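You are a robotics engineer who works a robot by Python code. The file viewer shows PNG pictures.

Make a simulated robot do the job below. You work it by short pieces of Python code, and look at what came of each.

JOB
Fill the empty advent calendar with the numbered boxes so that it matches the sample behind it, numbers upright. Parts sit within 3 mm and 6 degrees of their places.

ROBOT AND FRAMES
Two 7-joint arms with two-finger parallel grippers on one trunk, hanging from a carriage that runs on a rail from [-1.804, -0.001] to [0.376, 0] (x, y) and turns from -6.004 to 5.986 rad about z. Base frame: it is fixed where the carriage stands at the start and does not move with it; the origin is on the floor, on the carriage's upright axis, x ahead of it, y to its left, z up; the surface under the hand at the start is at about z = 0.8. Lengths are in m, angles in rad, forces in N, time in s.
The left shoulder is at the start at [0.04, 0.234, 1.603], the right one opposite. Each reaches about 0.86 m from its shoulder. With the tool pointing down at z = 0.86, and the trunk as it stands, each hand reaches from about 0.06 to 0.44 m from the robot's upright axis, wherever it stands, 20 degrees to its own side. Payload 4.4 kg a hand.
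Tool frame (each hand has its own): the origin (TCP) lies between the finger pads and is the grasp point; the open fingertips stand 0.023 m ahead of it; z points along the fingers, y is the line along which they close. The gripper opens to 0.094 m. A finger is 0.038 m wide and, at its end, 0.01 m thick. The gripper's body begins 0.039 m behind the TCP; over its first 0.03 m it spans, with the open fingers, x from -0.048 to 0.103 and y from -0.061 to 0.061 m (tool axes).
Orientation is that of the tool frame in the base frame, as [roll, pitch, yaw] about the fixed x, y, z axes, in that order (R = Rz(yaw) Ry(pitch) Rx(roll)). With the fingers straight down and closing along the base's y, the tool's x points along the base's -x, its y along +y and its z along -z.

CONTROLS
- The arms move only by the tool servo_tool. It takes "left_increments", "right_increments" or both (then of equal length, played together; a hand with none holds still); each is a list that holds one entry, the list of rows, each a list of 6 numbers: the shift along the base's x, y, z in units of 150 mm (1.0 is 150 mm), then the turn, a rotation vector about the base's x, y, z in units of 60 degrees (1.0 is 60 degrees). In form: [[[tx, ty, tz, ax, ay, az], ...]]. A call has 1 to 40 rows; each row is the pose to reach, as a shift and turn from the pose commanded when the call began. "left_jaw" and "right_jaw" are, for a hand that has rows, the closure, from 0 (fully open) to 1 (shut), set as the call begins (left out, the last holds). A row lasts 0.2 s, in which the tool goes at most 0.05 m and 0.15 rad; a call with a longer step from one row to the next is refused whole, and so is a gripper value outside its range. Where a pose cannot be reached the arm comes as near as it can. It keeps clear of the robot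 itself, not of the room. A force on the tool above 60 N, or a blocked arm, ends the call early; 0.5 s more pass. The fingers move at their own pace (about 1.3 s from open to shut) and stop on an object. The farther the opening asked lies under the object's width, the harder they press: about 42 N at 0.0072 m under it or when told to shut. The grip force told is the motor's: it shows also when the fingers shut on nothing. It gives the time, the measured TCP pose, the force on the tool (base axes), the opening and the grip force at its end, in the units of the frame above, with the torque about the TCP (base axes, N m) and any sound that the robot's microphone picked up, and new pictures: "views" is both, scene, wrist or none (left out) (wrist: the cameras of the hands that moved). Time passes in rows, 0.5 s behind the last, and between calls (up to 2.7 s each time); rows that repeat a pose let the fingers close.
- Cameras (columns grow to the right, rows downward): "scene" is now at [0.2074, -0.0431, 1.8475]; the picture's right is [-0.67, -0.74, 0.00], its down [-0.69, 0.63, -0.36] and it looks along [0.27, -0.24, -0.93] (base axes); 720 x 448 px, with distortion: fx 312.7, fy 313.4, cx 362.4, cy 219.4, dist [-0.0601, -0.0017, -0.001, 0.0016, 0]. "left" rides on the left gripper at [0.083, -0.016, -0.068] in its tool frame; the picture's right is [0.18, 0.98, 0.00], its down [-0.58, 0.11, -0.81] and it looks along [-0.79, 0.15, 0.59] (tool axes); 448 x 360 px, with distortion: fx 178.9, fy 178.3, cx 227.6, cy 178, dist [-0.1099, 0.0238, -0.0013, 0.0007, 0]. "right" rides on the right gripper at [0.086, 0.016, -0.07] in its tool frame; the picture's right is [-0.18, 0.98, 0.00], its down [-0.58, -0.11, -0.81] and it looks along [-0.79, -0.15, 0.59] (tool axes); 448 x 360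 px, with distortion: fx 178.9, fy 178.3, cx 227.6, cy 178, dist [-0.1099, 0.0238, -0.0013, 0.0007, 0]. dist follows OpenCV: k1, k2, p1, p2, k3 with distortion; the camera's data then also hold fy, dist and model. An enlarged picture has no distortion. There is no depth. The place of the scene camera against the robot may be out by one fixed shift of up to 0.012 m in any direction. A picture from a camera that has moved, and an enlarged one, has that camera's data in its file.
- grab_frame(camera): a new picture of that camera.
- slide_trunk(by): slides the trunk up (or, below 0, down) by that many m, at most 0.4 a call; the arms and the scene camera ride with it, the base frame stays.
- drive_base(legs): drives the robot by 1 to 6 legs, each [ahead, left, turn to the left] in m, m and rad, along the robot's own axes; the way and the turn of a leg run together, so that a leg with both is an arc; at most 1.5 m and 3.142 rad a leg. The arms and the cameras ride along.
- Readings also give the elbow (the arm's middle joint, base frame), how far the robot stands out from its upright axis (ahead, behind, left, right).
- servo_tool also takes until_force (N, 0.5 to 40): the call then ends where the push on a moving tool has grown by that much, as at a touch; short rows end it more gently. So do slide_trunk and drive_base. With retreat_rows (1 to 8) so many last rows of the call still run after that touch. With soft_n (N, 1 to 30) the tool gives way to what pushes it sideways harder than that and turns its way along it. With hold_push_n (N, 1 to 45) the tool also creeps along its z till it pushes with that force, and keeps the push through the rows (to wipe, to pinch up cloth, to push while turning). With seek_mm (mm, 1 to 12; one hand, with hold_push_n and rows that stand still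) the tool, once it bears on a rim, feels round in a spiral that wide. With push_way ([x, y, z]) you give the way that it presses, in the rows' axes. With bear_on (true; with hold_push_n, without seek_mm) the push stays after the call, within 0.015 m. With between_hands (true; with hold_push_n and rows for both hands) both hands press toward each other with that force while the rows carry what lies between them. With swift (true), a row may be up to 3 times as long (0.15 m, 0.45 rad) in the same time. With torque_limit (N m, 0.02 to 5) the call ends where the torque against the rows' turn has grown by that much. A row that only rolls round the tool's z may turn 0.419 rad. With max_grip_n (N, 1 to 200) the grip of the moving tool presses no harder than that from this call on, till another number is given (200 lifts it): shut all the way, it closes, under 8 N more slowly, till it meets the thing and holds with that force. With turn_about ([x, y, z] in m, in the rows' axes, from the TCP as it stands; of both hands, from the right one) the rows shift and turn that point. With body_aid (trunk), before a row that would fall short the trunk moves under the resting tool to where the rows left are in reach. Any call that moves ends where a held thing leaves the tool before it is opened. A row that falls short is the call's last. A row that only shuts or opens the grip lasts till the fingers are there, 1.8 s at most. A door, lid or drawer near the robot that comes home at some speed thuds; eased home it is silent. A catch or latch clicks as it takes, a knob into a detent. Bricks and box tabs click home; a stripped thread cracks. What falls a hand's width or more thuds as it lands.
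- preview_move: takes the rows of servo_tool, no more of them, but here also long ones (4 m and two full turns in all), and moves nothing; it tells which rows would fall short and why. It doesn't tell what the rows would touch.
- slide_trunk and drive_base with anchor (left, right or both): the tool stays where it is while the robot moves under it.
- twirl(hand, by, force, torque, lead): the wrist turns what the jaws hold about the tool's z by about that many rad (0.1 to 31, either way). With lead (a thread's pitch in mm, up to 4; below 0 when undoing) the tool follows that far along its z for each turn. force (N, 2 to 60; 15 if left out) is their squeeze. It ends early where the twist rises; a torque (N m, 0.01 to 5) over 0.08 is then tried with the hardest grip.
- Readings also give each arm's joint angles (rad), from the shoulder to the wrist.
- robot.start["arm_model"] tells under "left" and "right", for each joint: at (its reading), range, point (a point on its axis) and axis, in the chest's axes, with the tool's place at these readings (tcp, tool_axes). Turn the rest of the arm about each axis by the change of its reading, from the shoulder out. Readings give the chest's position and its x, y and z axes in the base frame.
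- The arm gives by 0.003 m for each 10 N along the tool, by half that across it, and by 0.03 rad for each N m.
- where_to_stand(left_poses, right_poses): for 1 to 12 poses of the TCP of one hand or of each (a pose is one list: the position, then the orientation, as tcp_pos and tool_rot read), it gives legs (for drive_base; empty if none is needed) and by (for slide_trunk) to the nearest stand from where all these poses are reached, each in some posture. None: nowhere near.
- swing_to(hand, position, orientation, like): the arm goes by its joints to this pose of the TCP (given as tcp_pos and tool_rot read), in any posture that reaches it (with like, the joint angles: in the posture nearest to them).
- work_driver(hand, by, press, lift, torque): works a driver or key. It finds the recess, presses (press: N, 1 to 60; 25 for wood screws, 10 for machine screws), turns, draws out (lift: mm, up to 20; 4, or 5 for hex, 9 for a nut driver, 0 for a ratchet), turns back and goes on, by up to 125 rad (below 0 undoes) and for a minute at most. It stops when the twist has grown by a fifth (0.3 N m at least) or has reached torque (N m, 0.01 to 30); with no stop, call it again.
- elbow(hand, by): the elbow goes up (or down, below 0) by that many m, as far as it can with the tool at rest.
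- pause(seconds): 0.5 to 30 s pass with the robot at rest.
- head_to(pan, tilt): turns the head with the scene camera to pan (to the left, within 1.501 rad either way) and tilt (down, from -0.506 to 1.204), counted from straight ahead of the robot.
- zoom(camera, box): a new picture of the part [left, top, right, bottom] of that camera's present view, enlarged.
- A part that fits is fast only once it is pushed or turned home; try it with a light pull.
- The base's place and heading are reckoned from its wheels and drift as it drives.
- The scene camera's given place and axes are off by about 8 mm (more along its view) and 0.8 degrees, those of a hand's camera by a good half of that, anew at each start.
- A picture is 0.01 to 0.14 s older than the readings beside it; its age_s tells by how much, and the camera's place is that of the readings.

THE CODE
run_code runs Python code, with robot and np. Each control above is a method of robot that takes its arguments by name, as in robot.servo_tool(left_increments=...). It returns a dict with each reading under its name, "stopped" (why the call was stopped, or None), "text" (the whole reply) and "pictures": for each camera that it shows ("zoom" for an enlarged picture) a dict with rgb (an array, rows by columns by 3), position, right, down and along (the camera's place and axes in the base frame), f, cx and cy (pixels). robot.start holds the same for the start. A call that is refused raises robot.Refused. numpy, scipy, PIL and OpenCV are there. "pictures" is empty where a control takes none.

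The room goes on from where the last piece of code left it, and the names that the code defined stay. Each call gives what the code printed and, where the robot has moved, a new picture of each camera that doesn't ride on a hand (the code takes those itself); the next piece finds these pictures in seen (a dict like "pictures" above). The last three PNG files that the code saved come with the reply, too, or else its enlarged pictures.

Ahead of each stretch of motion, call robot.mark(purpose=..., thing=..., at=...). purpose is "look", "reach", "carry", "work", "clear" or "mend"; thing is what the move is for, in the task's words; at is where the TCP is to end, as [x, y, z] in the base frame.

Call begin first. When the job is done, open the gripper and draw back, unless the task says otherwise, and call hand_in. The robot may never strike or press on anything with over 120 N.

Request:
begin()

```text
The code runs in /workdir/runs/start0.
clock: 0.0
left_tcp_pos: [0.4188, 0.1598, 1.043]
left_tool_rot: [-3.141, -0.001, 3.141]
left_force: [0.2, -0.7, -0.1]
left_wrist_torque: [-0.02, 0.02, -0.03]
left_opening: 0.0943
left_finger_force: 0.2
left_joint angles: [0.086, 0.023, -0.239, 1.506, 0.042, -1.583, 0.237]
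left_elbow: [0.1023, 0.2376, 1.2327]
right_tcp_pos: [0.4623, -0.2671, 1.1113]
right_tool_rot: [3.141, 0.0, -3.142]
right_force: [-0.3, 0.1, -0.1]
right_wrist_torque: [0.0, -0.02, 0.02]
right_opening: 0.0936
right_finger_force: 0.0
right_joint angles: [0.199, 0.274, -0.223, 1.587, 0.311, -1.719, 0.222]
right_elbow: [0.1411, -0.3294, 1.2512]
trunk travel left (down, up): [-0.74, 0.03]
robot x, y, heading: [0.0005, 0.0033, -0.001]
stands out: [0.51, 0.094, 0.295, 0.397]
chest position: [0.0005, -0.0009, 1.6032]
chest axes: [[1.0, 0.0, 0.0], [0.0, 1.0, 0.0], [0.0, 0.0, 1.0]]
head pan, tilt: [-0.738, 1.201]
at 0 s; pictures: scene
```

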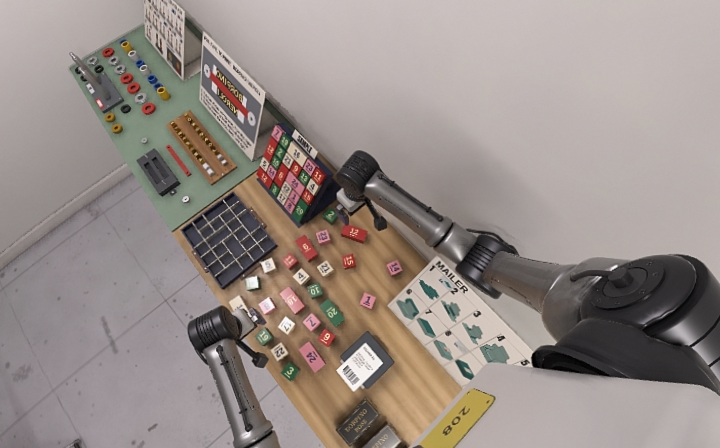

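```python
import numpy as np, cv2, json
from PIL import Image
print(robot.start.keys())
for k,v in robot.start.items():
    if k not in('pictures',): print(k, v if k!='text' else '')
p=robot.start['pictures']['scene']
print({k:v for k,v in p.items() if k!='rgb'})
z1=robot.zoom(camera='scene',box=[245,110,355,230])
z2=robot.zoom(camera='scene',box=[170,180,290,300])
z3=robot.zoom(camera='scene',box=[220,195,420,395])
for z in (z1,z2,z3):
    print({k:(v if k!='rgb' else v.shape) for k,v in z['pictures']['zoom'].items()})
```

```text
dict_keys(['stopped', 'text', 'clock', 'left_tcp_pos', 'left_tool_rot', 'left_force', 'left_wrist_torque', 'left_opening', 'left_finger_force', 'left_joint angles', 'left_elbow', 'right_tcp_pos', 'right_tool_rot', 'right_force', 'right_wrist_torque', 'right_opening', 'right_finger_force', 'right_joint angles', 'right_elbow', 'trunk travel left (down, up)', 'robot x, y, heading', 'stands out', 'chest position', 'chest axes', 'head pan, tilt', 'pictures', 'arm_model'])
stopped None
text 
clock 0.0
left_tcp_pos [0.4188, 0.1598, 1.043]
left_tool_rot [-3.141, -0.001, 3.141]
left_force [0.2, -0.7, -0.1]
left_wrist_torque [-0.02, 0.02, -0.03]
left_opening 0.0943
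left_finger_force 0.2
left_joint angles [0.086, 0.023, -0.239, 1.506, 0.042, -1.583, 0.237]
left_elbow [0.1023, 0.2376, 1.2327]
right_tcp_pos [0.4623, -0.2671, 1.1113]
right_tool_rot [3.141, 0.0, -3.142]
right_force [-0.3, 0.1, -0.1]
right_wrist_torque [0.0, -0.02, 0.02]
right_opening 0.0936
right_finger_force 0.0
right_joint angles [0.199, 0.274, -0.223, 1.587, 0.311, -1.719, 0.222]
right_elbow [0.1411, -0.3294, 1.2512]
trunk travel left (down, up) [-0.74, 0.03]
robot x, y, heading [0.0005, 0.0033, -0.001]
stands out [0.51, 0.094, 0.295, 0.397]
chest position [0.0005, -0.0009, 1.6032]
chest axes [[1.0, 0.0, 0.0], [0.0, 1.0, 0.0], [0.0, 0.0, 1.0]]
head pan, tilt [-0.738, 1.201]
arm_model {'left': {'at': [0.08465, 0.02339, -0.23894, 1.50639, 0.04259, -1.58336, 0.23684], 'range': [[-1.15192, 2.96706], [-0.40143, 2.56563], [-2.56563, 2.56563], [0.03491, 2.51327], [-2.86234, 2.86234], [-2.00713, 2.00713], [-3.00197, 3.00197]], 'point': [[0.04, 0.1614, 0.0], [0.04, 0.2343, 0.0], [0.0495, 0.237, -0.1119], [0.1019, 0.2357, -0.3706], [0.2039, 0.2125, -0.4006], [0.419, 0.1606, -0.3978], [0.419, 0.1606, -0.4528]], 'axis': [[0.0, -1.0, 0.0], [0.9964, 0.0, 0.0846], [-0.0845, -0.0235, 0.9961], [-0.2339, -0.9713, -0.0427], [-0.972, 0.2346, -0.0124], [-0.2346, -0.9721, -0.0001], [0.0001, -0.0002, 1.0]], 'slides': [False, False, False, False, False, False, False], 'tcp': [0.419, 0.1606, -0.5598], 'tool_axes': [[-1.0, -0.0001, 0.0001], [-0.0001, 1.0, 0.0002], [-0.0001, 0.0002, -1.0]]}, 'right': {'at': [0.19879, 0.27402, -0.22375, 1.58563, 0.31067, -1.71915, 0.22183], 'range': [[-1.15192, 2.96706], [-0.40143, 2.56563], [-2.56563, 2.56563], [0.03491, 2.51327], [-2.86234, 2.86234], [-2.00713, 2.00713], [-3.00197, 3.00197]], 'point': [[0.04, -0.1614, 0.0], [0.04, -0.2344, 0.0], [0.0614, -0.2647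, -0.106], [0.1415, -0.329, -0.3492], [0.2484, -0.3147, -0.3633], [0.4619, -0.2665, -0.3306], [0.4619, -0.2666, -0.3856]], 'axis': [[0.0, -1.0, 0.0], [-0.9803, 0.0, -0.1975], [0.1902, -0.2706, -0.9437], [0.1653, -0.9387, 0.3024], [0.9648, 0.2175, 0.1478], [0.22, -0.9755, 0.0], [0.0, -0.0001, -1.0]], 'slides': [False, False, False, False, False, False, False], 'tcp': [0.4619, -0.2666, -0.4926], 'tool_axes': [[-1.0, 0.0001, 0.0], [0.0001, 1.0, -0.0001], [0.0, -0.0001, -1.0]]}}
{'position': array([ 0.2074, -0.0431,  1.8475]), 'right': array([-0.6731, -0.7396,  0.    ]), 'down': array([-0.6893,  0.6273, -0.3624]), 'along': array([ 0.268 , -0.2439, -0.932 ]), 'f': 312.7, 'cx': 362.4, 'cy': 219.4, 'fy': 313.4, 'dist': array([-0.0601, -0.0017, -0.001 ,  0.0016,  0.    ]), 'model': 'radial', 'age_s': 0.017}
{'position': array([ 0.2074, -0.0431,  1.8475]), 'right': array([-0.6731, -0.7396,  0.    ]), 'down': array([-0.6893,  0.6273, -0.3624]), 'along': array([ 0.268 , -0.2439, -0.932 ]), 'f': 1156.4, 'cx': 594.8, 'cy': 410.2, 'age_s': 0.017, 'rgb': (450, 720, 3)}
{'position': array([ 0.2074, -0.0431,  1.8475]), 'right': array([-0.6731, -0.7396,  0.    ]), 'down': array([-0.6893,  0.6273, -0.3624]), 'along': array([ 0.268 , -0.2439, -0.932 ]), 'f': 1140.0, 'cx': 855.1, 'cy': 146.6, 'age_s': 0.017, 'rgb': (450, 720, 3)}
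{'position': array([ 0.2074, -0.0431,  1.8475]), 'right': array([-0.6731, -0.7396,  0.    ]), 'down': array([-0.6893,  0.6273, -0.3624]), 'along': array([ 0.268 , -0.2439, -0.932 ]), 'f': 680.4, 'cx': 457.2, 'cy': 53.6, 'age_s': 0.017, 'rgb': (450, 720, 3)}
at 0 s; pictures: 002_zoom.png, 003_zoom.png, 004_zoom.png
```

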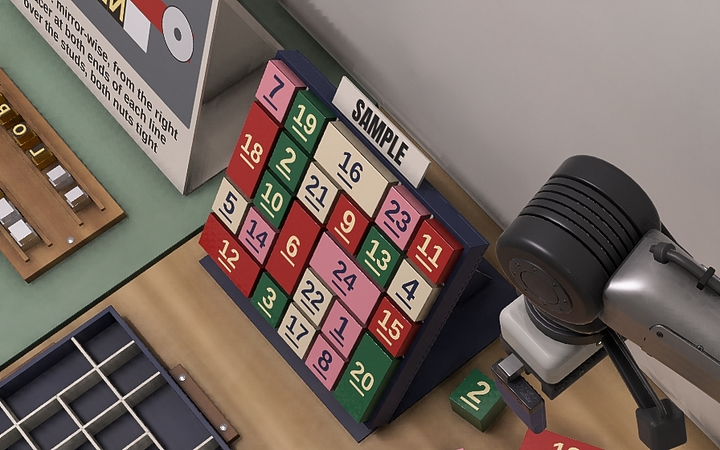

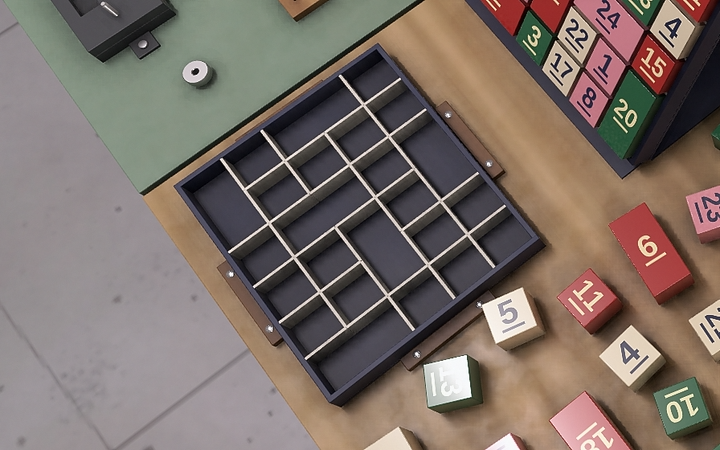

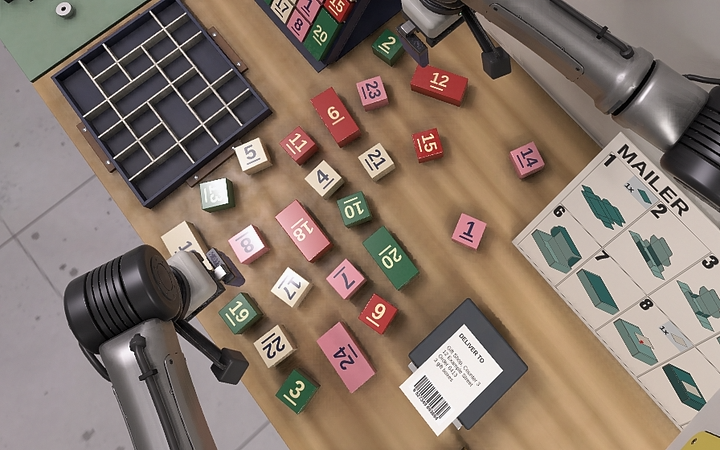

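```python
def proj(p, P):
    P=np.atleast_2d(np.array(P,float))
    d=P-np.array(p['position'])
    x=d@p['right']; y=d@p['down']; z=d@p['along']
    xn=x/z; yn=y/z
    if 'dist' in p and p['dist'] is not None:
        k1,k2,p1,p2,k3=p['dist']
        r2=xn*xn+yn*yn
        rad=1+k1*r2+k2*r2*r2+k3*r2**3
        xd=xn*rad+2*p1*xn*yn+p2*(r2+2*xn*xn)
        yd=yn*rad+p1*(r2+2*yn*yn)+2*p2*xn*yn
        xn,yn=xd,yd
    return np.stack([p['f']*xn+p['cx'], p.get('fy',p['f'])*yn+p['cy']],1), z
def ray(p,uv):
    uv=np.atleast_2d(np.array(uv,float))
    if 'dist' in p and p['dist'] is not None:
        K=np.array([[p['f'],0,p['cx']],[0,p.get('fy',p['f']),p['cy']],[0,0,1]])
        n=cv2.undistortPointsIter(uv.reshape(-1,1,2),K,np.array(p['dist']),None,None,(3,50,1e-10)).reshape(-1,2)
    else:
        n=(uv-[p['cx'],p['cy']])/p['f']
    return n[:,:1]*p['right']+n[:,1:]*p['down']+p['along']
def unproj(p,uv,z):
    d=ray(p,uv); o=np.array(p['position'])
    t=(z-o[2])/d[:,2]
    return o+d*t[:,None]
# ortho: viewer at +y looking to -y : image right = -x, image down = +y
def ortho(ps,x0,x1,y0,y1,z,res):
    xs=np.arange(x1,x0,-res); ys=np.arange(y0,y1,res)
    X,Y=np.meshgrid(xs,ys)
    P=np.stack([X.ravel(),Y.ravel(),np.full(X.size,z)],1)
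    out=np.zeros(X.shape+(3,),np.uint8); best=np.full(X.shape,-1e9)
    for p in ps:
        uv,zz=proj(p,P); h,w=p['rgb'].shape[:2]
        u=uv[:,0].reshape(X.shape).astype(np.float32); v=uv[:,1].reshape(X.shape).astype(np.float32)
        m=np.minimum(np.minimum(u,w-1-u),np.minimum(v,h-1-v)); m[zz.reshape(X.shape)<=0]=-1
        im=cv2.remap(np.ascontiguousarray(p['rgb']),u,v,cv2.INTER_CUBIC)
        s=(m>0)&(m>best); out[s]=im[s]; best[s]=m[s]
    return out
def grid(im,x1,y0,res,step=0.05):
    im=im.copy(); h,w=im.shape[:2]
    for x in np.arange(np.ceil((x1-w*res)/step)*step,x1,step):
        u=int(round((x1-x)/res)); cv2.line(im,(u,0),(u,8),(255,255,0),1); cv2.putText(im,'%.2f'%x,(u-15,20),0,0.4,(0,0,255),1)
    for y in np.arange(np.ceil(y0/step)*step,y0+h*res,step):
        v=int(round((y-y0)/res)); cv2.line(im,(0,v),(8,v),(255,255,0),1); cv2.putText(im,'%.2f'%y,(10,v+4),0,0.4,(0,0,255),1)
    return im
tiles=[]
for cy in range(160,420,55):
    for cx in range(200,440,90):
        tiles.append(robot.zoom(camera='scene',box=[cx-60,cy-37,cx+60,cy+38])['pictures']['zoom'])
print(tiles[0]['f'])
im=ortho(tiles,0.1,0.95,-0.45,0.3,0.83,0.0007)
Image.fromarray(grid(im,0.95,-0.45,0.0007)).save('o.png')
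```

```text
1743.8
at 0 s; pictures: o.png
```

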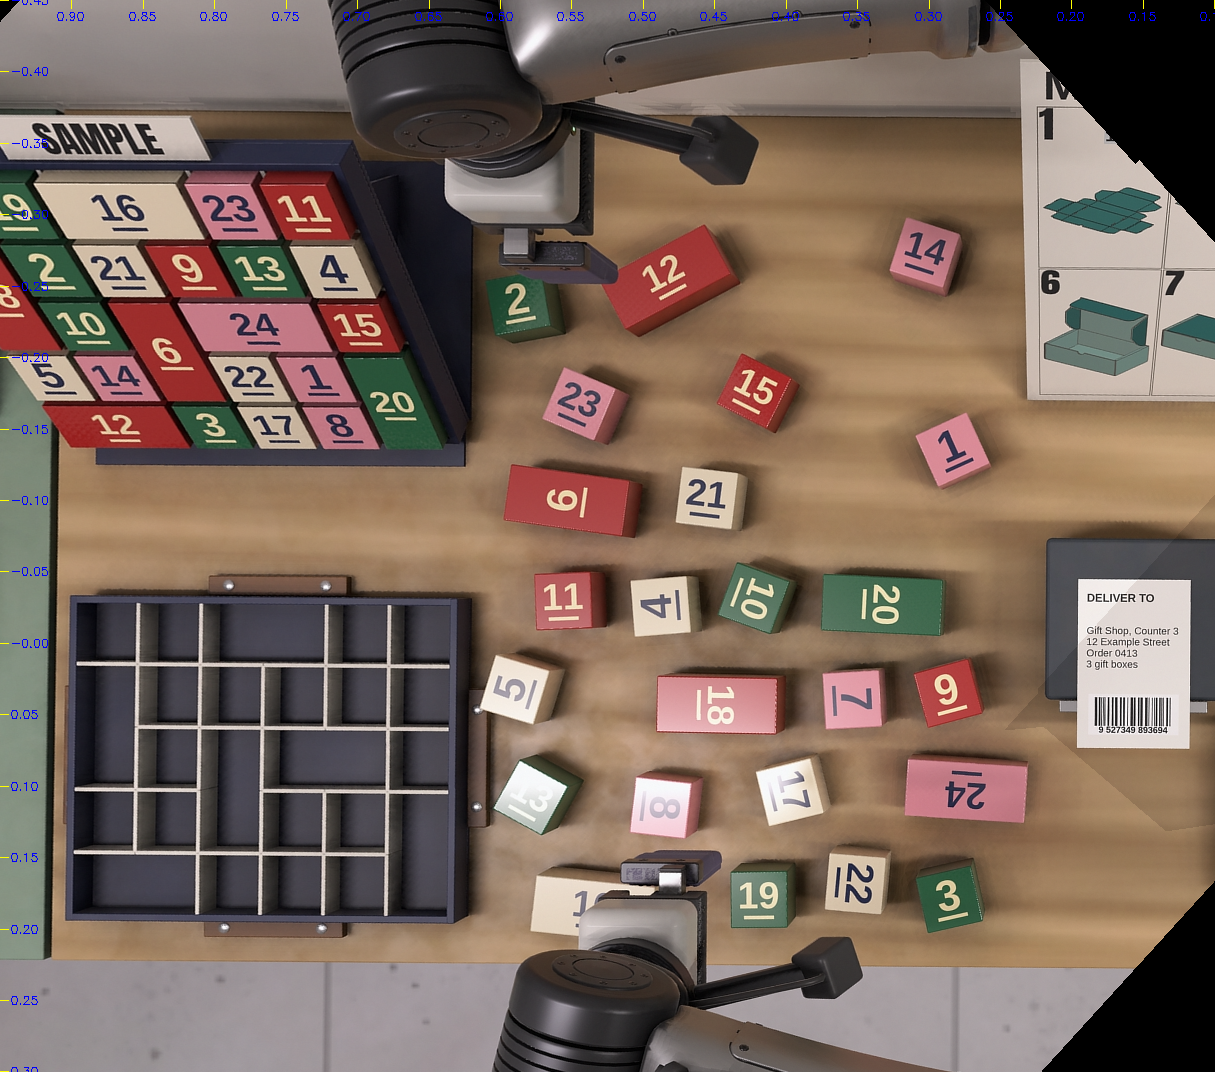

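```python
L0=robot.grab_frame(camera='left')['pictures']['left']
R0=robot.grab_frame(camera='right')['pictures']['right']
for p in (L0,R0): print({k:v for k,v in p.items() if k!='rgb'})
Image.fromarray(np.hstack([cv2.resize(p['rgb'],None,fx=2,fy=2,interpolation=cv2.INTER_CUBIC) for p in (L0,R0)])).save('a.png')
im=ortho(tiles,0.58,0.93,-0.07,0.23,0.83,0.0003)
Image.fromarray(grid(im,0.93,-0.07,0.0003)).save('o.png')
```

```text
{'position': array([0.337 , 0.144 , 1.1121]), 'right': array([-1.852e-01,  9.827e-01,  9.000e-04]), 'down': array([0.5815, 0.1089, 0.8063]), 'along': array([ 0.7922,  0.1498, -0.5916]), 'f': 178.9, 'cx': 227.6, 'cy': 178.0, 'fy': 178.3, 'dist': array([-0.1099,  0.0238, -0.0013,  0.0007,  0.    ]), 'model': 'radial', 'age_s': 0.036}
{'position': array([ 0.3756, -0.2512,  1.181 ]), 'right': array([1.842e-01, 9.829e-01, 4.000e-04]), 'down': array([ 0.5817, -0.1093,  0.8061]), 'along': array([ 0.7923, -0.1483, -0.5918]), 'f': 178.9, 'cx': 227.6, 'cy': 178.0, 'fy': 178.3, 'dist': array([-0.1099,  0.0238, -0.0013,  0.0007,  0.    ]), 'model': 'radial', 'age_s': 0.028}
at 0 s; pictures: a.png, o.png
```

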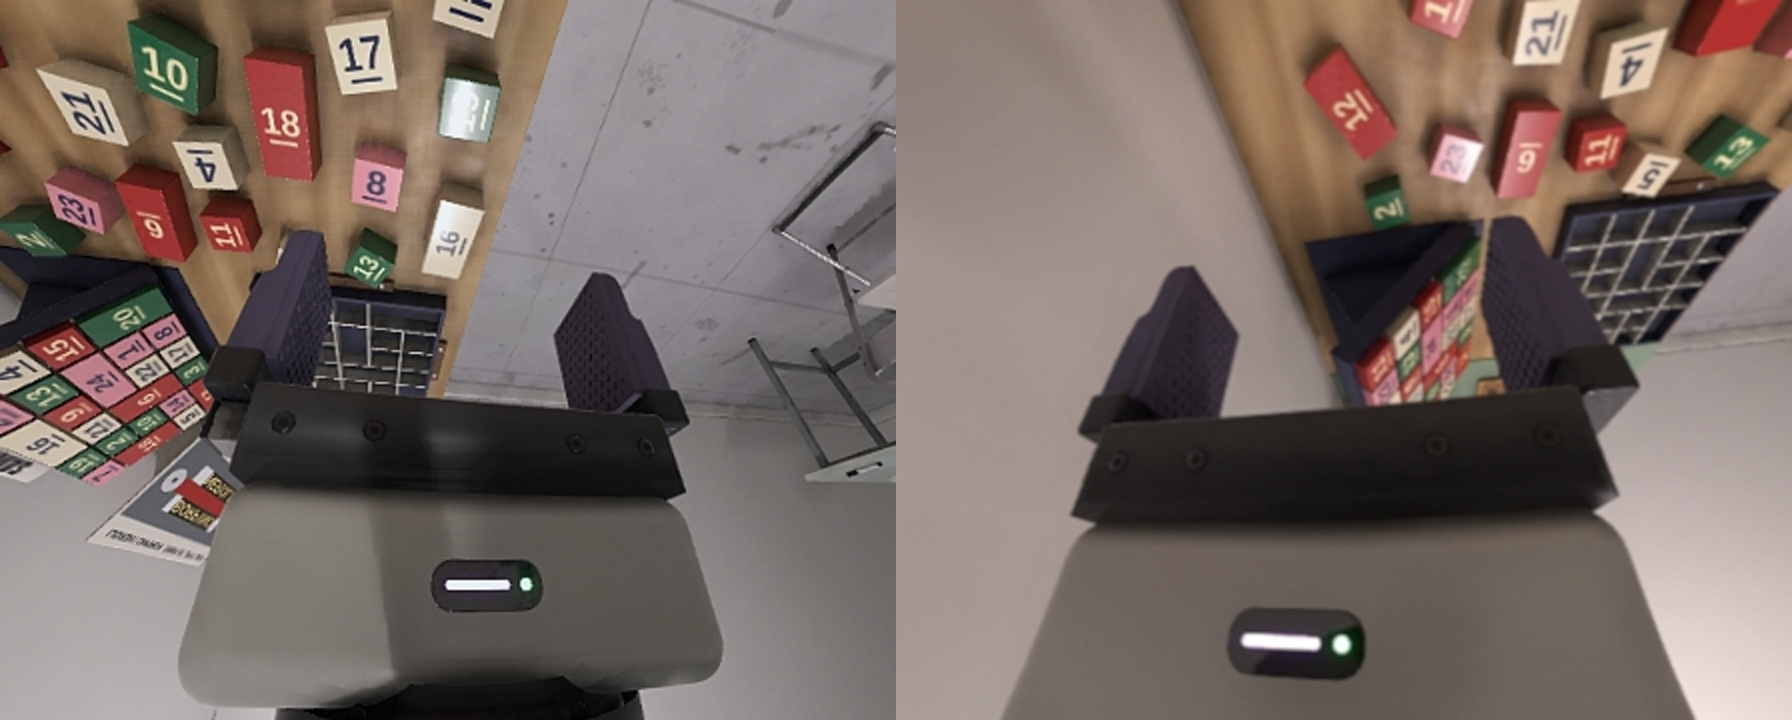

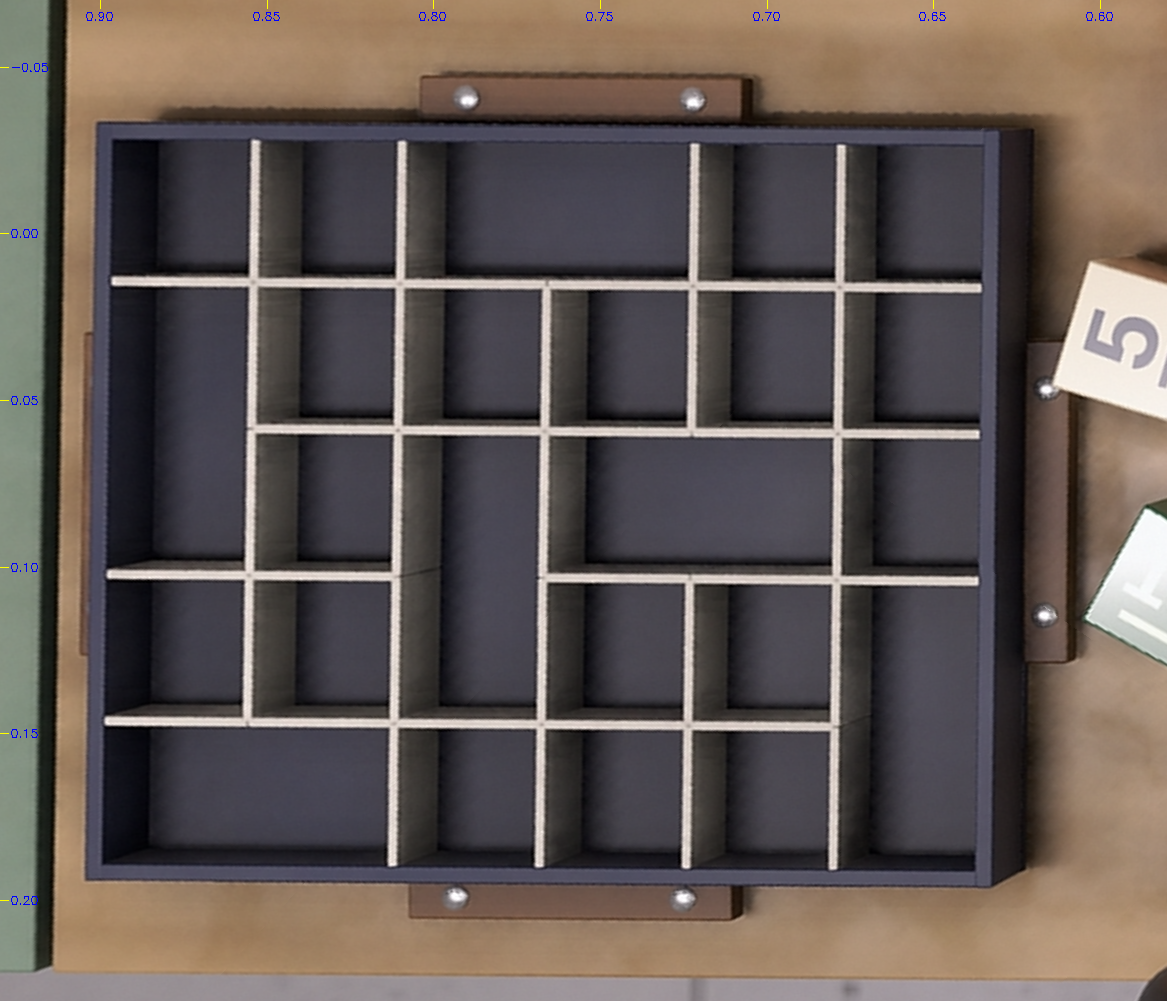

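```python
from scipy.spatial.transform import Rotation as Rot
from scipy.optimize import least_squares
AM=robot.start['arm_model']
def fk(hand,q,full=False):
    m=AM[hand]; R=np.eye(3); t=np.zeros(3); pts=[]; axs=[]
    for i in range(7):
        a=np.array(m['axis'][i]); a=a/np.linalg.norm(a); p=np.array(m['point'][i])
        pts.append(R@p+t); axs.append(R@a)
        th=q[i]-m['at'][i]; K=np.array([[0,-a[2],a[1]],[a[2],0,-a[0]],[-a[1],a[0],0]])
        Ri=np.eye(3)+np.sin(th)*K+(1-np.cos(th))*K@K; ti=p-Ri@p
        t=R@ti+t; R=R@Ri
    P=R@np.array(m['tcp'])+t; Rt=R@np.array(m['tool_axes']).T
    return (P,Rt,np.array(pts),np.array(axs)) if full else (P,Rt)
def Rdown(yaw): return Rot.from_euler('xyz',[np.pi,0,yaw]).as_matrix()
def ik(hand,P,R,q0,it=60):
    rg=np.array(AM[hand]['range']); q=np.array(q0,float); mid=rg.mean(1); half=(rg[:,1]-rg[:,0])/2
    for k in range(it):
        p,r,pts,ax=fk(hand,q,True)
        e=np.r_[P-p,0.3*Rot.from_matrix(R@r.T).as_rotvec()]
        J=np.vstack([np.cross(ax,p-pts).T,0.3*ax.T])
        Ji=J.T@np.linalg.inv(J@J.T+1e-4*np.eye(6))
        u=(q-mid)/half; g=-0.15*u**5
        dq=Ji@e+((np.eye(7)-Ji@J)@g if k<it-10 else 0)
        n=np.abs(dq).max()
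        if n>0.3: dq*=0.3/n
        q=np.clip(q+dq,rg[:,0]+0.02,rg[:,1]-0.02)
    p,r,pts,ax=fk(hand,q,True)
    return q,np.linalg.norm(P-p)+0.3*np.linalg.norm(Rot.from_matrix(R@r.T).as_rotvec()),pts
# boxes: px centre in first ortho, direction of number's up (deg in base frame), size (w along number-right, h along number-up) in cells
o2w=lambda u,v:(0.95-u*0.0007,-0.45+v*0.0007)
raw={2:(518,303,-82,1,1),12:(668,279,-62,2,1),14:(925,255,-105,1,1),23:(578,404,-112,1,1),15:(755,393,-120,1,1),1:(953,450,-65,1,1),
6:(565,498,-4,1,2),21:(706,496,-95,1,1),11:(563,601,-88,1,1),4:(660,606,5,1,1),10:(754,597,-200,1,1),20:(882,604,-182,1,2),
5:(517,688,-19,1,1),18:(716,704,180,1,2),7:(852,699,183,1,1),9:(947,692,-75,1,1),13:(533,796,-122,1,1),8:(661,805,177,1,1),17:(790,790,194,1,1),
24:(966,788,87,2,1),16:(593,902,-94,2,1),19:(759,896,-90,1,1),22:(856,880,176,1,1),3:(948,897,-77,1,1)}
B={n:dict(c=np.array(o2w(v[0],v[1])),up=np.radians(v[2]),w=v[3],h=v[4]) for n,v in raw.items()}
lay={7:(0,0),19:(1,0),16:(2.5,0),23:(4,0),11:(5,0),18:(0,1.5),2:(1,1),21:(2,1),9:(3,1),13:(4,1),4:(5,1),10:(1,2),6:(2,2.5),24:(3.5,2),15:(5,2),5:(0,3),14:(1,3),22:(3,3),1:(4,3),20:(5,3.5),12:(0.5,4),3:(2,4),17:(3,4),8:(4,4)}
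place0={n:np.array([0.876-0.044*c,-0.007+0.044*r]) for n,(c,r) in lay.items()}
def tochest(P,stand):
    x,h,z=stand; Rz=Rot.from_euler('z',h).as_matrix()
    return Rz.T@(np.array(P)-[x,0,z]),Rz
rg=np.array(AM['left']['range'])
test=[place0[n] for n in (7,11,12,20)]+[B[n]['c'] for n in (2,14,1,24,3,16,10)]
for stand in [(0.3,0,1.35),(0.3,-0.4,1.35),(0.25,-0.4,1.35),(0.2,-0.5,1.35),(0.15,-0.6,1.35),(0.15,-0.6,1.3),(0.2,-0.6,1.4),(0.25,-0.6,1.42),(0.25,-0.8,1.42)]:
    out=[]
    for c in test:
        P,Rz=tochest([c[0],c[1],0.85],stand)
        q,e,pts=ik('left',P,Rz.T@Rdown(np.pi),AM['left']['at'])
        out.append('%.0f/%.2f/%.2f'%(e*1000,np.minimum(q-rg[:,0],rg[:,1]-q)[:6].min(),q[3]))
    print(stand,out)
z=robot.zoom(camera='scene',box=[300,130,420,205])
hs=robot.zoom(camera='right',box=[0,0,448,280])
```

```text
(0.3, 0, 1.35) ['0/0.27/0.71', '0/0.27/1.65', '0/0.45/1.17', '0/0.28/1.86', '0/0.05/1.09', '41/0.02/1.23', '0/0.31/1.73', '0/0.29/2.22', '0/0.22/2.30', '0/0.32/2.14', '0/0.31/1.98']
(0.3, -0.4, 1.35) ['0/0.39/1.29', '0/0.24/1.91', '0/0.41/1.55', '0/0.38/2.08', '0/0.31/1.40', '0/0.02/1.31', '0/0.27/1.75', '0/0.34/2.17', '0/0.28/2.23', '0/0.24/2.27', '0/0.33/2.08']
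(0.25, -0.4, 1.35) ['0/0.46/1.06', '0/0.26/1.81', '0/0.42/1.36', '0/0.38/1.97', '0/0.33/1.32', '0/0.07/1.36', '0/0.29/1.80', '0/0.28/2.23', '0/0.23/2.28', '0/0.30/2.21', '0/0.29/2.07']
(0.2, -0.5, 1.35) ['0/0.51/0.91', '0/0.29/1.75', '0/0.45/1.23', '0/0.41/1.90', '0/0.38/1.31', '0/0.16/1.43', '0/0.29/1.86', '0/0.25/2.27', '0/0.21/2.31', '0/0.35/2.16', '0/0.27/2.08']
(0.15, -0.6, 1.35) ['0/0.59/0.71', '0/0.32/1.69', '0/0.50/1.06', '0/0.45/1.82', '0/0.38/1.30', '0/0.25/1.49', '0/0.27/1.91', '0/0.22/2.29', '0/0.19/2.32', '0/0.41/2.11', '0/0.26/2.09']
(0.15, -0.6, 1.3) ['0/0.42/0.92', '0/0.24/1.82', '0/0.41/1.22', '0/0.44/1.95', '0/0.25/1.44', '0/0.14/1.62', '0/0.14/2.04', '0/0.06/2.45', '0/0.03/2.48', '0/0.27/2.25', '0/0.10/2.23']
(0.2, -0.6, 1.4) ['0/0.63/0.83', '0/0.42/1.67', '0/0.57/1.14', '0/0.53/1.80', '0/0.42/1.25', '0/0.19/1.32', '0/0.37/1.74', '0/0.41/2.10', '0/0.27/2.13', '0/0.48/2.03', '0/0.44/1.97']
(0.25, -0.6, 1.42) ['0/0.60/1.03', '0/0.47/1.72', '0/0.59/1.28', '0/0.58/1.84', '0/0.39/1.26', '0/0.13/1.21', '0/0.34/1.63', '0/0.45/1.98', '0/0.32/2.02', '0/0.44/2.03', '0/0.52/1.91']
(0.25, -0.8, 1.42) ['0/0.56/1.22', '0/0.51/1.82', '0/0.63/1.39', '0/0.56/1.90', '0/0.47/1.43', '0/0.20/1.31', '0/0.36/1.68', '0/0.41/1.96', '0/0.29/1.97', '0/0.28/2.05', '0/0.54/1.97']
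at 0 s; pictures: 022_zoom.png, 023_zoom.png
```

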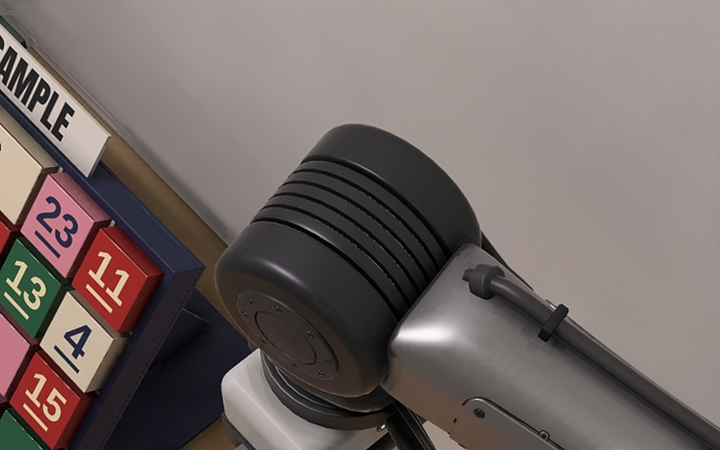

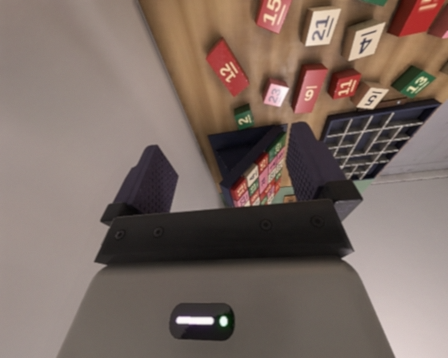

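```python
S0=robot.start['pictures']['scene']
a=robot.zoom(camera='scene',box=[120,0,320,125])['pictures']['zoom']
b=robot.zoom(camera='scene',box=[0,140,200,265])['pictures']['zoom']
def enh(im,g=3):
    im=im.astype(float); m=np.median(im); return np.clip((im-m)*g+128,0,255).astype(np.uint8)
Image.fromarray(cv2.resize(enh(S0['rgb'],2.5),None,fx=2,fy=2)).save('a.png')
Image.fromarray(np.hstack([enh(a['rgb'],2),b['rgb']])).save('b.png')
Image.fromarray(cv2.resize(enh(R0['rgb'],2),None,fx=2,fy=2)).save('c.png')
```

```text
at 0 s; pictures: a.png, b.png, c.png
```

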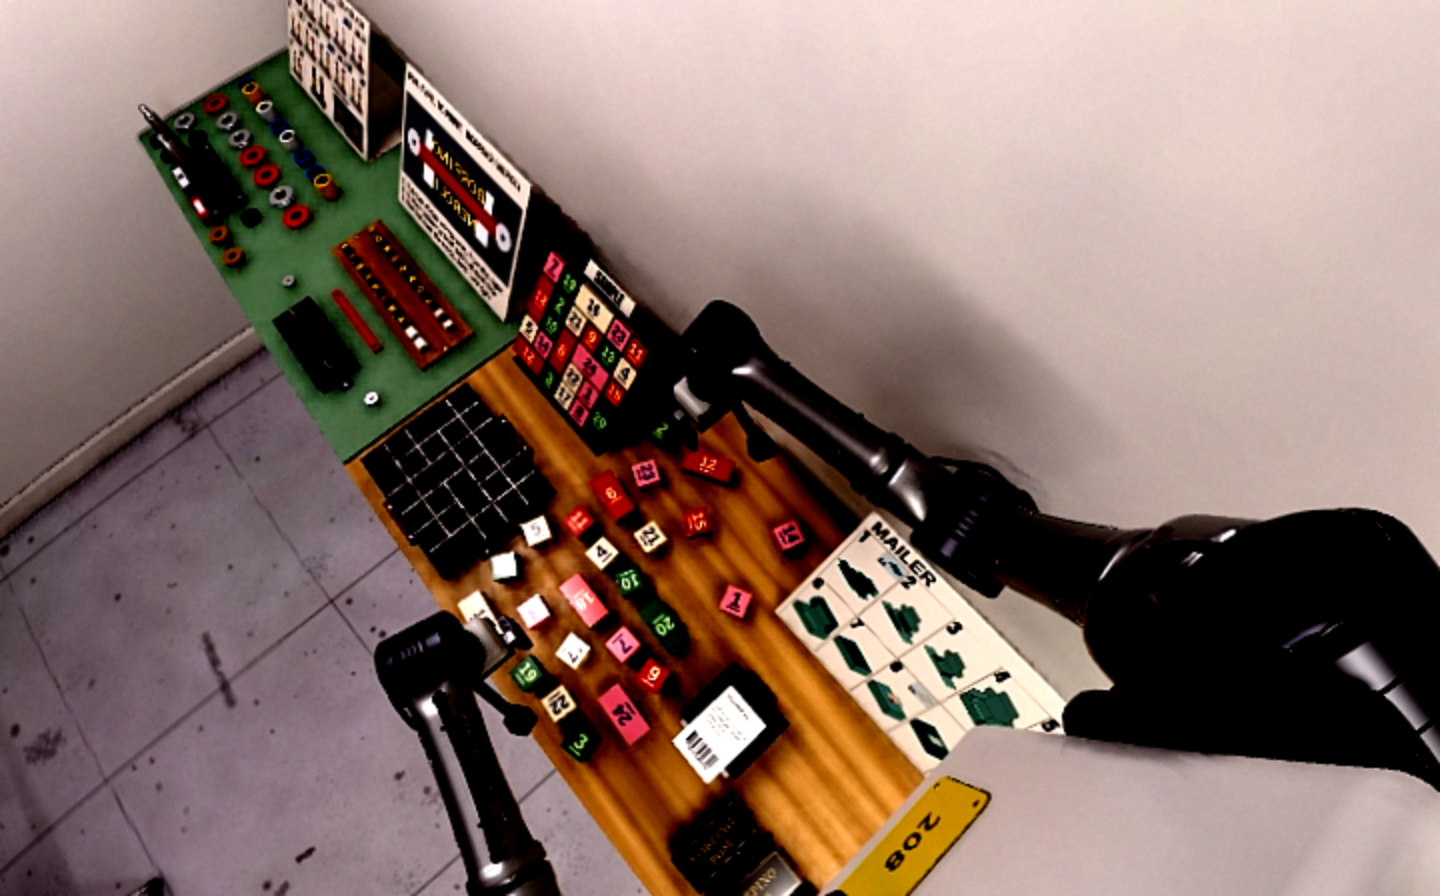

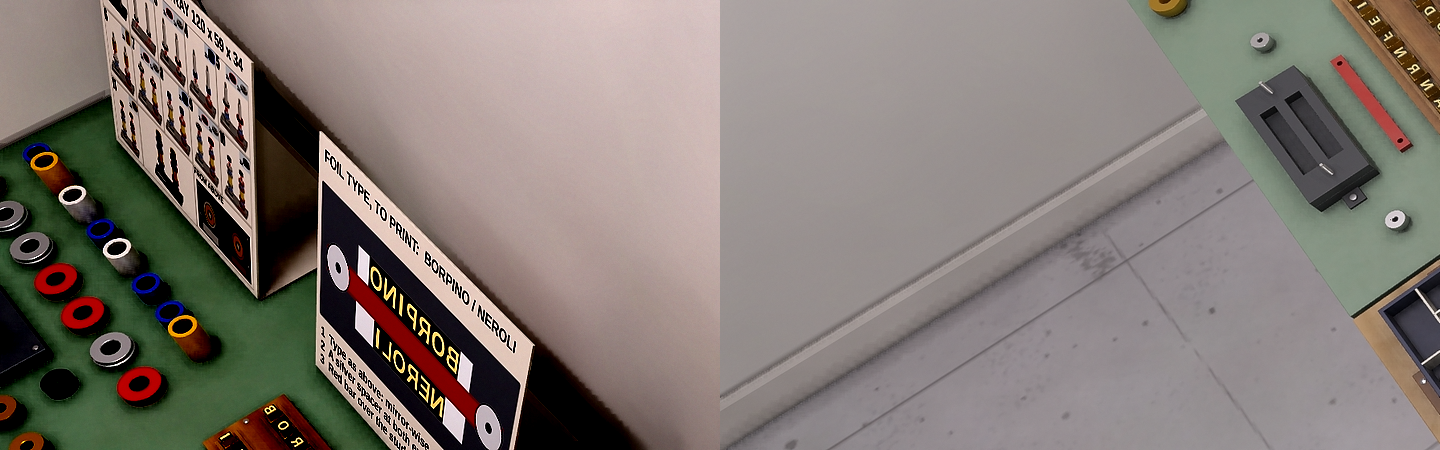

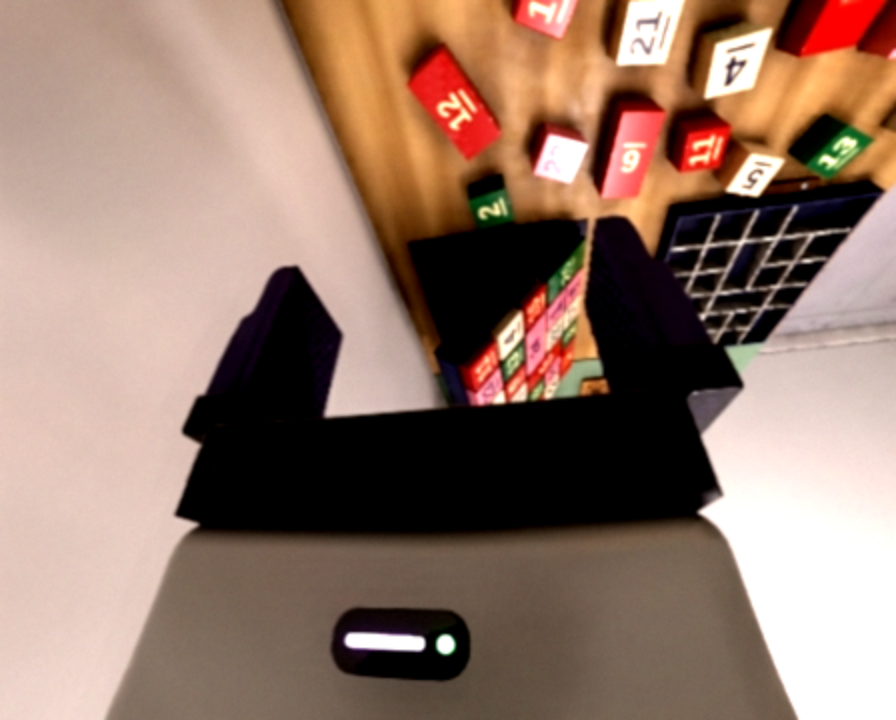

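```python
t2=[robot.zoom(camera='scene',box=[cx-90,cy-56,cx+90,cy+56])['pictures']['zoom'] for cx,cy in [(440,290),(480,350),(380,380),(400,320),(400,391)]]
im=ortho(t2,-0.2,0.35,-0.5,0.3,0.80,0.0007)
Image.fromarray(grid(im,0.35,-0.5,0.0007)).save('o.png')
```

```text
at 0 s; pictures: o.png
```

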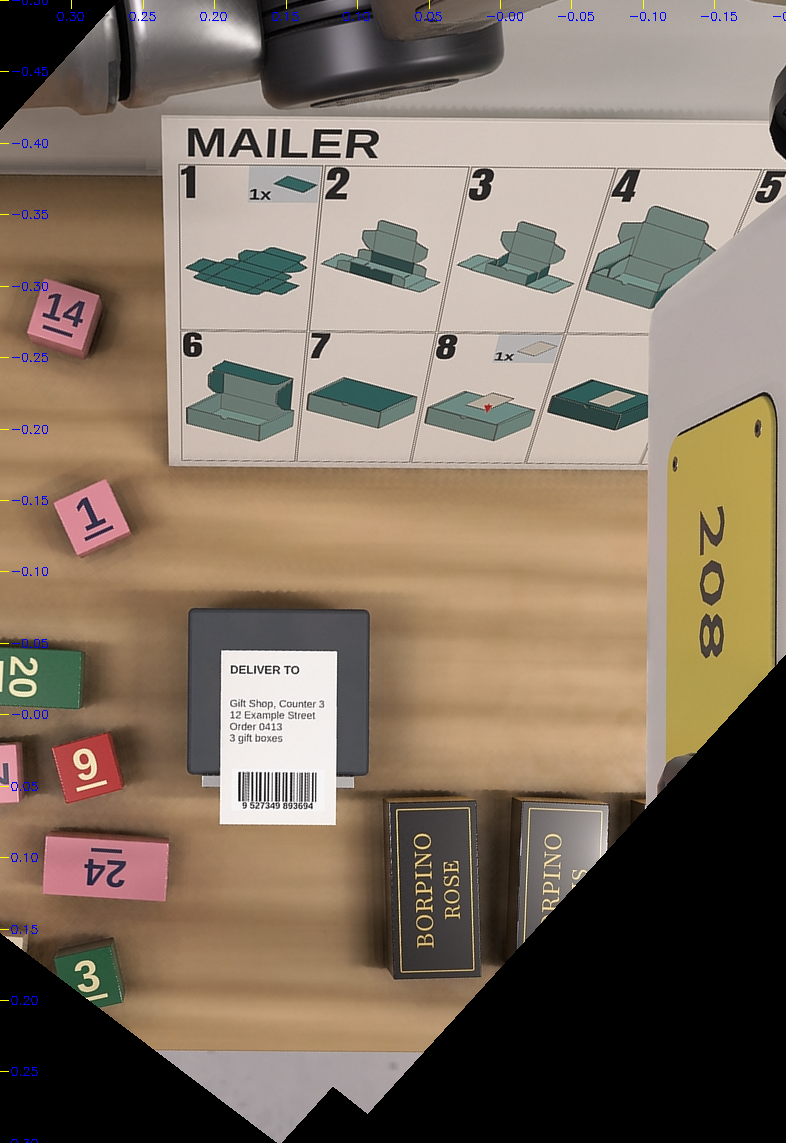

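```python
import time
test=[place0[n] for n in (7,11,12,20)]+[B[n]['c'] for n in (2,14,1,24,3,16,10)]
res=[]
for x0 in (0.15,0.2,0.25,0.3):
  for h in (-0.5,-0.7,-0.9):
    for zc in (1.38,1.43,1.48):
        stand=(x0,h,zc); mm=[];ee=[];q4=[]
        for c in test:
          for zt in (0.845,0.92):
            P,Rz=tochest([c[0],c[1],zt],stand)
            q,e,pts=ik('left',P,Rz.T@Rdown(np.pi+h),AM['left']['at'],it=30)
            mm.append(np.minimum(q-rg[:,0],rg[:,1]-q)[:6].min()); ee.append(e); q4.append(q[3])
        res.append((min(mm),max(ee)*1000,min(q4),max(q4),stand))
for r in sorted(res,key=lambda r:-r[0]+r[1])[:16]: print(np.round(r[:4],2),r[4])
for q in ([-0.6,0,0,2.3,0,-1.7,0],[-0.7,0,0.3,2.35,0,-1.65,0],[-0.7,0,-0.3,2.35,0,-1.65,0]):
    p,r,pts,ax=fk('right',q,True); print(np.round(p,3),np.round(r[:,2],2),np.round(pts[3],3))
```

```text
[0.16 0.   1.02 2.08] (0.25, -0.9, 1.48)
[0.12 0.   1.02 2.21] (0.2, -0.9, 1.43)
[0.12 0.   0.73 2.04] (0.2, -0.9, 1.48)
[0.12 0.   1.07 2.24] (0.25, -0.7, 1.43)
[0.12 0.   1.22 2.36] (0.2, -0.9, 1.38)
[0.11 0.   0.79 2.25] (0.2, -0.7, 1.43)
[0.11 0.   1.03 2.4 ] (0.2, -0.7, 1.38)
[0.1 0.  1.  2.1] (0.3, -0.9, 1.48)
[0.09 0.   1.27 2.4 ] (0.25, -0.7, 1.38)
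[0.08 0.   1.24 2.24] (0.25, -0.9, 1.43)
[0.08 0.   0.81 2.07] (0.25, -0.7, 1.48)
[0.07 0.   0.74 2.43] (0.2, -0.5, 1.38)
[0.06 0.   0.97 2.42] (0.15, -0.9, 1.38)
[0.06 0.   1.13 2.28] (0.3, -0.7, 1.43)
[0.05 0.   0.7  2.26] (0.15, -0.9, 1.43)
[0.05 0.   0.7  2.44] (0.15, -0.7, 1.38)
[ 0.181 -0.234 -0.478] [ 0. -0. -1.] [-0.146 -0.234 -0.327]
[ 0.136 -0.349 -0.463] [-0.02 -0.19 -0.98] [-0.178 -0.244 -0.306]
[ 0.136 -0.119 -0.463] [-0.02  0.19 -0.98] [-0.178 -0.225 -0.306]
at 0 s; pictures: none, as the robot has not moved
```

```python
names=['p7','p11','p12','p20','2','14','1','24','3','16','10']
def evalstand(stand,verbose=False):
    mm=[];ee=[];q4=[];out=[]
    for nm,c in zip(names,test):
        for zt in (0.845,0.91):
            P,Rz=tochest([c[0],c[1],zt],stand)
            q,e,pts=ik('left',P,Rz.T@Rdown(np.pi+stand[1]),AM['left']['at'],it=40)
            m=np.minimum(q-rg[:,0],rg[:,1]-q)[:6]
            mm.append(m.min()); ee.append(e); q4.append(q[3])
            if verbose and zt<0.85: print(nm,np.round(q,2),np.round(Rz@pts[3]+[stand[0],0,stand[2]],2))
    return mm,ee,q4
for stand in [(0.2,-1.0,1.47),(0.2,-1.2,1.48),(0.15,-1.2,1.45),(0.25,-1.0,1.5),(0.25,-1.2,1.52),(0.22,-0.9,1.47),(0.3,-1.0,1.53),(0.3,-0.8,1.5)]:
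    mm,ee,q4=evalstand(stand)
    print(stand,' '.join('%s:%.2f'%(n,min(mm[2*i],mm[2*i+1])) for i,n in enumerate(names)),round(max(ee)*1000,1),round(min(q4),2))
evalstand((0.22,-0.9,1.47),True);
```

```text
(0.2, -1.0, 1.47) p7:0.67 p11:0.61 p12:0.74 p20:0.40 2:0.45 14:0.31 1:0.44 24:0.37 3:0.24 16:0.15 10:0.46 0.0 0.9
(0.2, -1.2, 1.48) p7:0.78 p11:0.52 p12:0.51 p20:0.25 2:0.50 14:0.39 1:0.48 24:0.37 3:0.24 16:0.02 10:0.45 9.4 0.96
(0.15, -1.2, 1.45) p7:0.74 p11:0.54 p12:0.56 p20:0.32 2:0.45 14:0.35 1:0.42 24:0.31 3:0.17 16:0.10 10:0.36 0.0 0.84
(0.25, -1.0, 1.5) p7:0.72 p11:0.68 p12:0.67 p20:0.36 2:0.52 14:0.23 1:0.38 24:0.40 3:0.28 16:0.13 10:0.57 0.0 0.98
(0.25, -1.2, 1.52) p7:0.82 p11:0.52 p12:0.47 p20:0.21 2:0.60 14:0.30 1:0.40 24:0.41 3:0.30 16:0.05 10:0.54 0.0 0.97
(0.22, -0.9, 1.47) p7:0.63 p11:0.56 p12:0.74 p20:0.47 2:0.44 14:0.25 1:0.40 24:0.38 3:0.26 16:0.20 10:0.48 0.0 0.92
(0.3, -1.0, 1.53) p7:0.77 p11:0.68 p12:0.61 p20:0.33 2:0.46 14:0.10 1:0.29 24:0.43 3:0.31 16:0.17 10:0.56 0.0 0.76
(0.3, -0.8, 1.5) p7:0.63 p11:0.59 p12:0.75 p20:0.47 2:0.39 14:0.05 1:0.28 24:0.41 3:0.30 16:0.24 10:0.55 0.0 0.82
p7 [ 0.2   0.48 -0.01  0.92  0.51 -1.2  -0.3 ] [0.63 0.15 1.15]
p11 [-0.28  0.38 -0.13  1.62  0.34 -1.29  0.15] [0.49 0.25 1.13]
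p12 [-0.18  0.63  0.16  1.09  0.74 -1.12 -0.45] [0.59 0.27 1.17]
p20 [-0.6   0.46  0.1   1.67  0.49 -1.11 -0.05] [0.46 0.35 1.18]
2 [ 0.16  0.1  -0.46  1.26  0.17 -1.36  0.41] [0.5  0.06 1.11]
14 [ 0.08 -0.15 -0.95  1.19 -0.03 -1.36  0.96] [0.39 0.03 1.11]
1 [-0.29 -0.   -0.85  1.55 -0.22 -1.36  0.88] [0.35 0.17 1.11]
24 [-0.75  0.33 -0.78  1.79 -0.36 -1.07  0.97] [0.36 0.36 1.19]
3 [-0.89  0.42 -0.69  1.79 -0.39 -0.9   0.99] [0.37 0.4  1.23]
16 [-0.84  0.41 -0.01  1.82  0.32 -0.96  0.13] [0.4  0.39 1.22]
10 [-0.47  0.23 -0.52  1.8  -0.05 -1.28  0.57] [0.39 0.27 1.13]
at 0 s; pictures: none, as the robot has not moved
```

```python
def mosaic(cam,box,zf,fout=None):
    # sharp undistorted picture of part of the view, built from enlarged tiles
    W,H=(720,448) if cam=='scene' else (448,360)
    tw,th=W/zf,H/zf; l,t,r,b=box
    nx=max(1,int(np.ceil((r-l-tw)/(tw*0.85)))+1); ny=max(1,int(np.ceil((b-t-th)/(th*0.85)))+1)
    ts=[]
    for y in (np.linspace(t,b-th,ny) if ny>1 else [(t+b-th)/2]):
        for x in (np.linspace(l,r-tw,nx) if nx>1 else [(l+r-tw)/2]):
            x=min(max(x,0),W-tw); y=min(max(y,0),H-th)
            ts.append(robot.zoom(camera=cam,box=[int(round(x)),int(round(y)),int(round(x+tw)),int(round(y+th))])['pictures']['zoom'])
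    f=fout or max(p['f'] for p in ts)
    ext=np.array([[-p['cx']/p['f'],-p['cy']/p['f'],(p['rgb'].shape[1]-1-p['cx'])/p['f'],(p['rgb'].shape[0]-1-p['cy'])/p['f']] for p in ts])
    x0,y0=ext[:,0].min(),ext[:,1].min(); x1,y1=ext[:,2].max(),ext[:,3].max()
    w,h=int((x1-x0)*f),int((y1-y0)*f)
    acc=np.zeros((h,w,3),np.float32); ws=np.zeros((h,w),np.float32)
    U,V=np.meshgrid(np.arange(w,dtype=np.float32),np.arange(h,dtype=np.float32))
    for p in ts:
        u=((U/f+x0)*p['f']+p['cx']).astype(np.float32); v=((V/f+y0)*p['f']+p['cy']).astype(np.float32)
        hh,ww=p['rgb'].shape[:2]
        m=np.clip(np.minimum(np.minimum(u,ww-1-u),np.minimum(v,hh-1-v))-1,0,30)
        acc+=cv2.remap(np.ascontiguousarray(p['rgb']),u,v,cv2.INTER_CUBIC).astype(np.float32)*m[...,None]; ws+=m
    out=dict(ts[0]); out.pop('dist',None); out.pop('fy',None)
    out.update(rgb=np.clip(acc/np.maximum(ws,1e-6)[...,None],0,255).astype(np.uint8),valid=ws>0,f=f,cx=-x0*f,cy=-y0*f,cam=cam,nt=len(ts),fs=[p['f'] for p in ts])
    return out
t0=time.time()
LM0=mosaic('left',[0,0,448,230],3.5); print(LM0['rgb'].shape,LM0['nt'],LM0['fs'],time.time()-t0)
SM0=mosaic('scene',[170,185,420,395],6); print(SM0['rgb'].shape,SM0['nt'],time.time()-t0)
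Image.fromarray(LM0['rgb']).save('a.png'); Image.fromarray(SM0['rgb']).save('b.png')
```

```text
(881, 1687, 3) 12 [513.8, 509.2, 513.0, 516.6, 507.0, 567.3, 572.1, 514.1, 505.4, 583.5, 588.6, 512.5] 10.027632713317871
(1318, 1582, 3) 12 26.964903116226196
at 0 s; pictures: a.png, b.png
```

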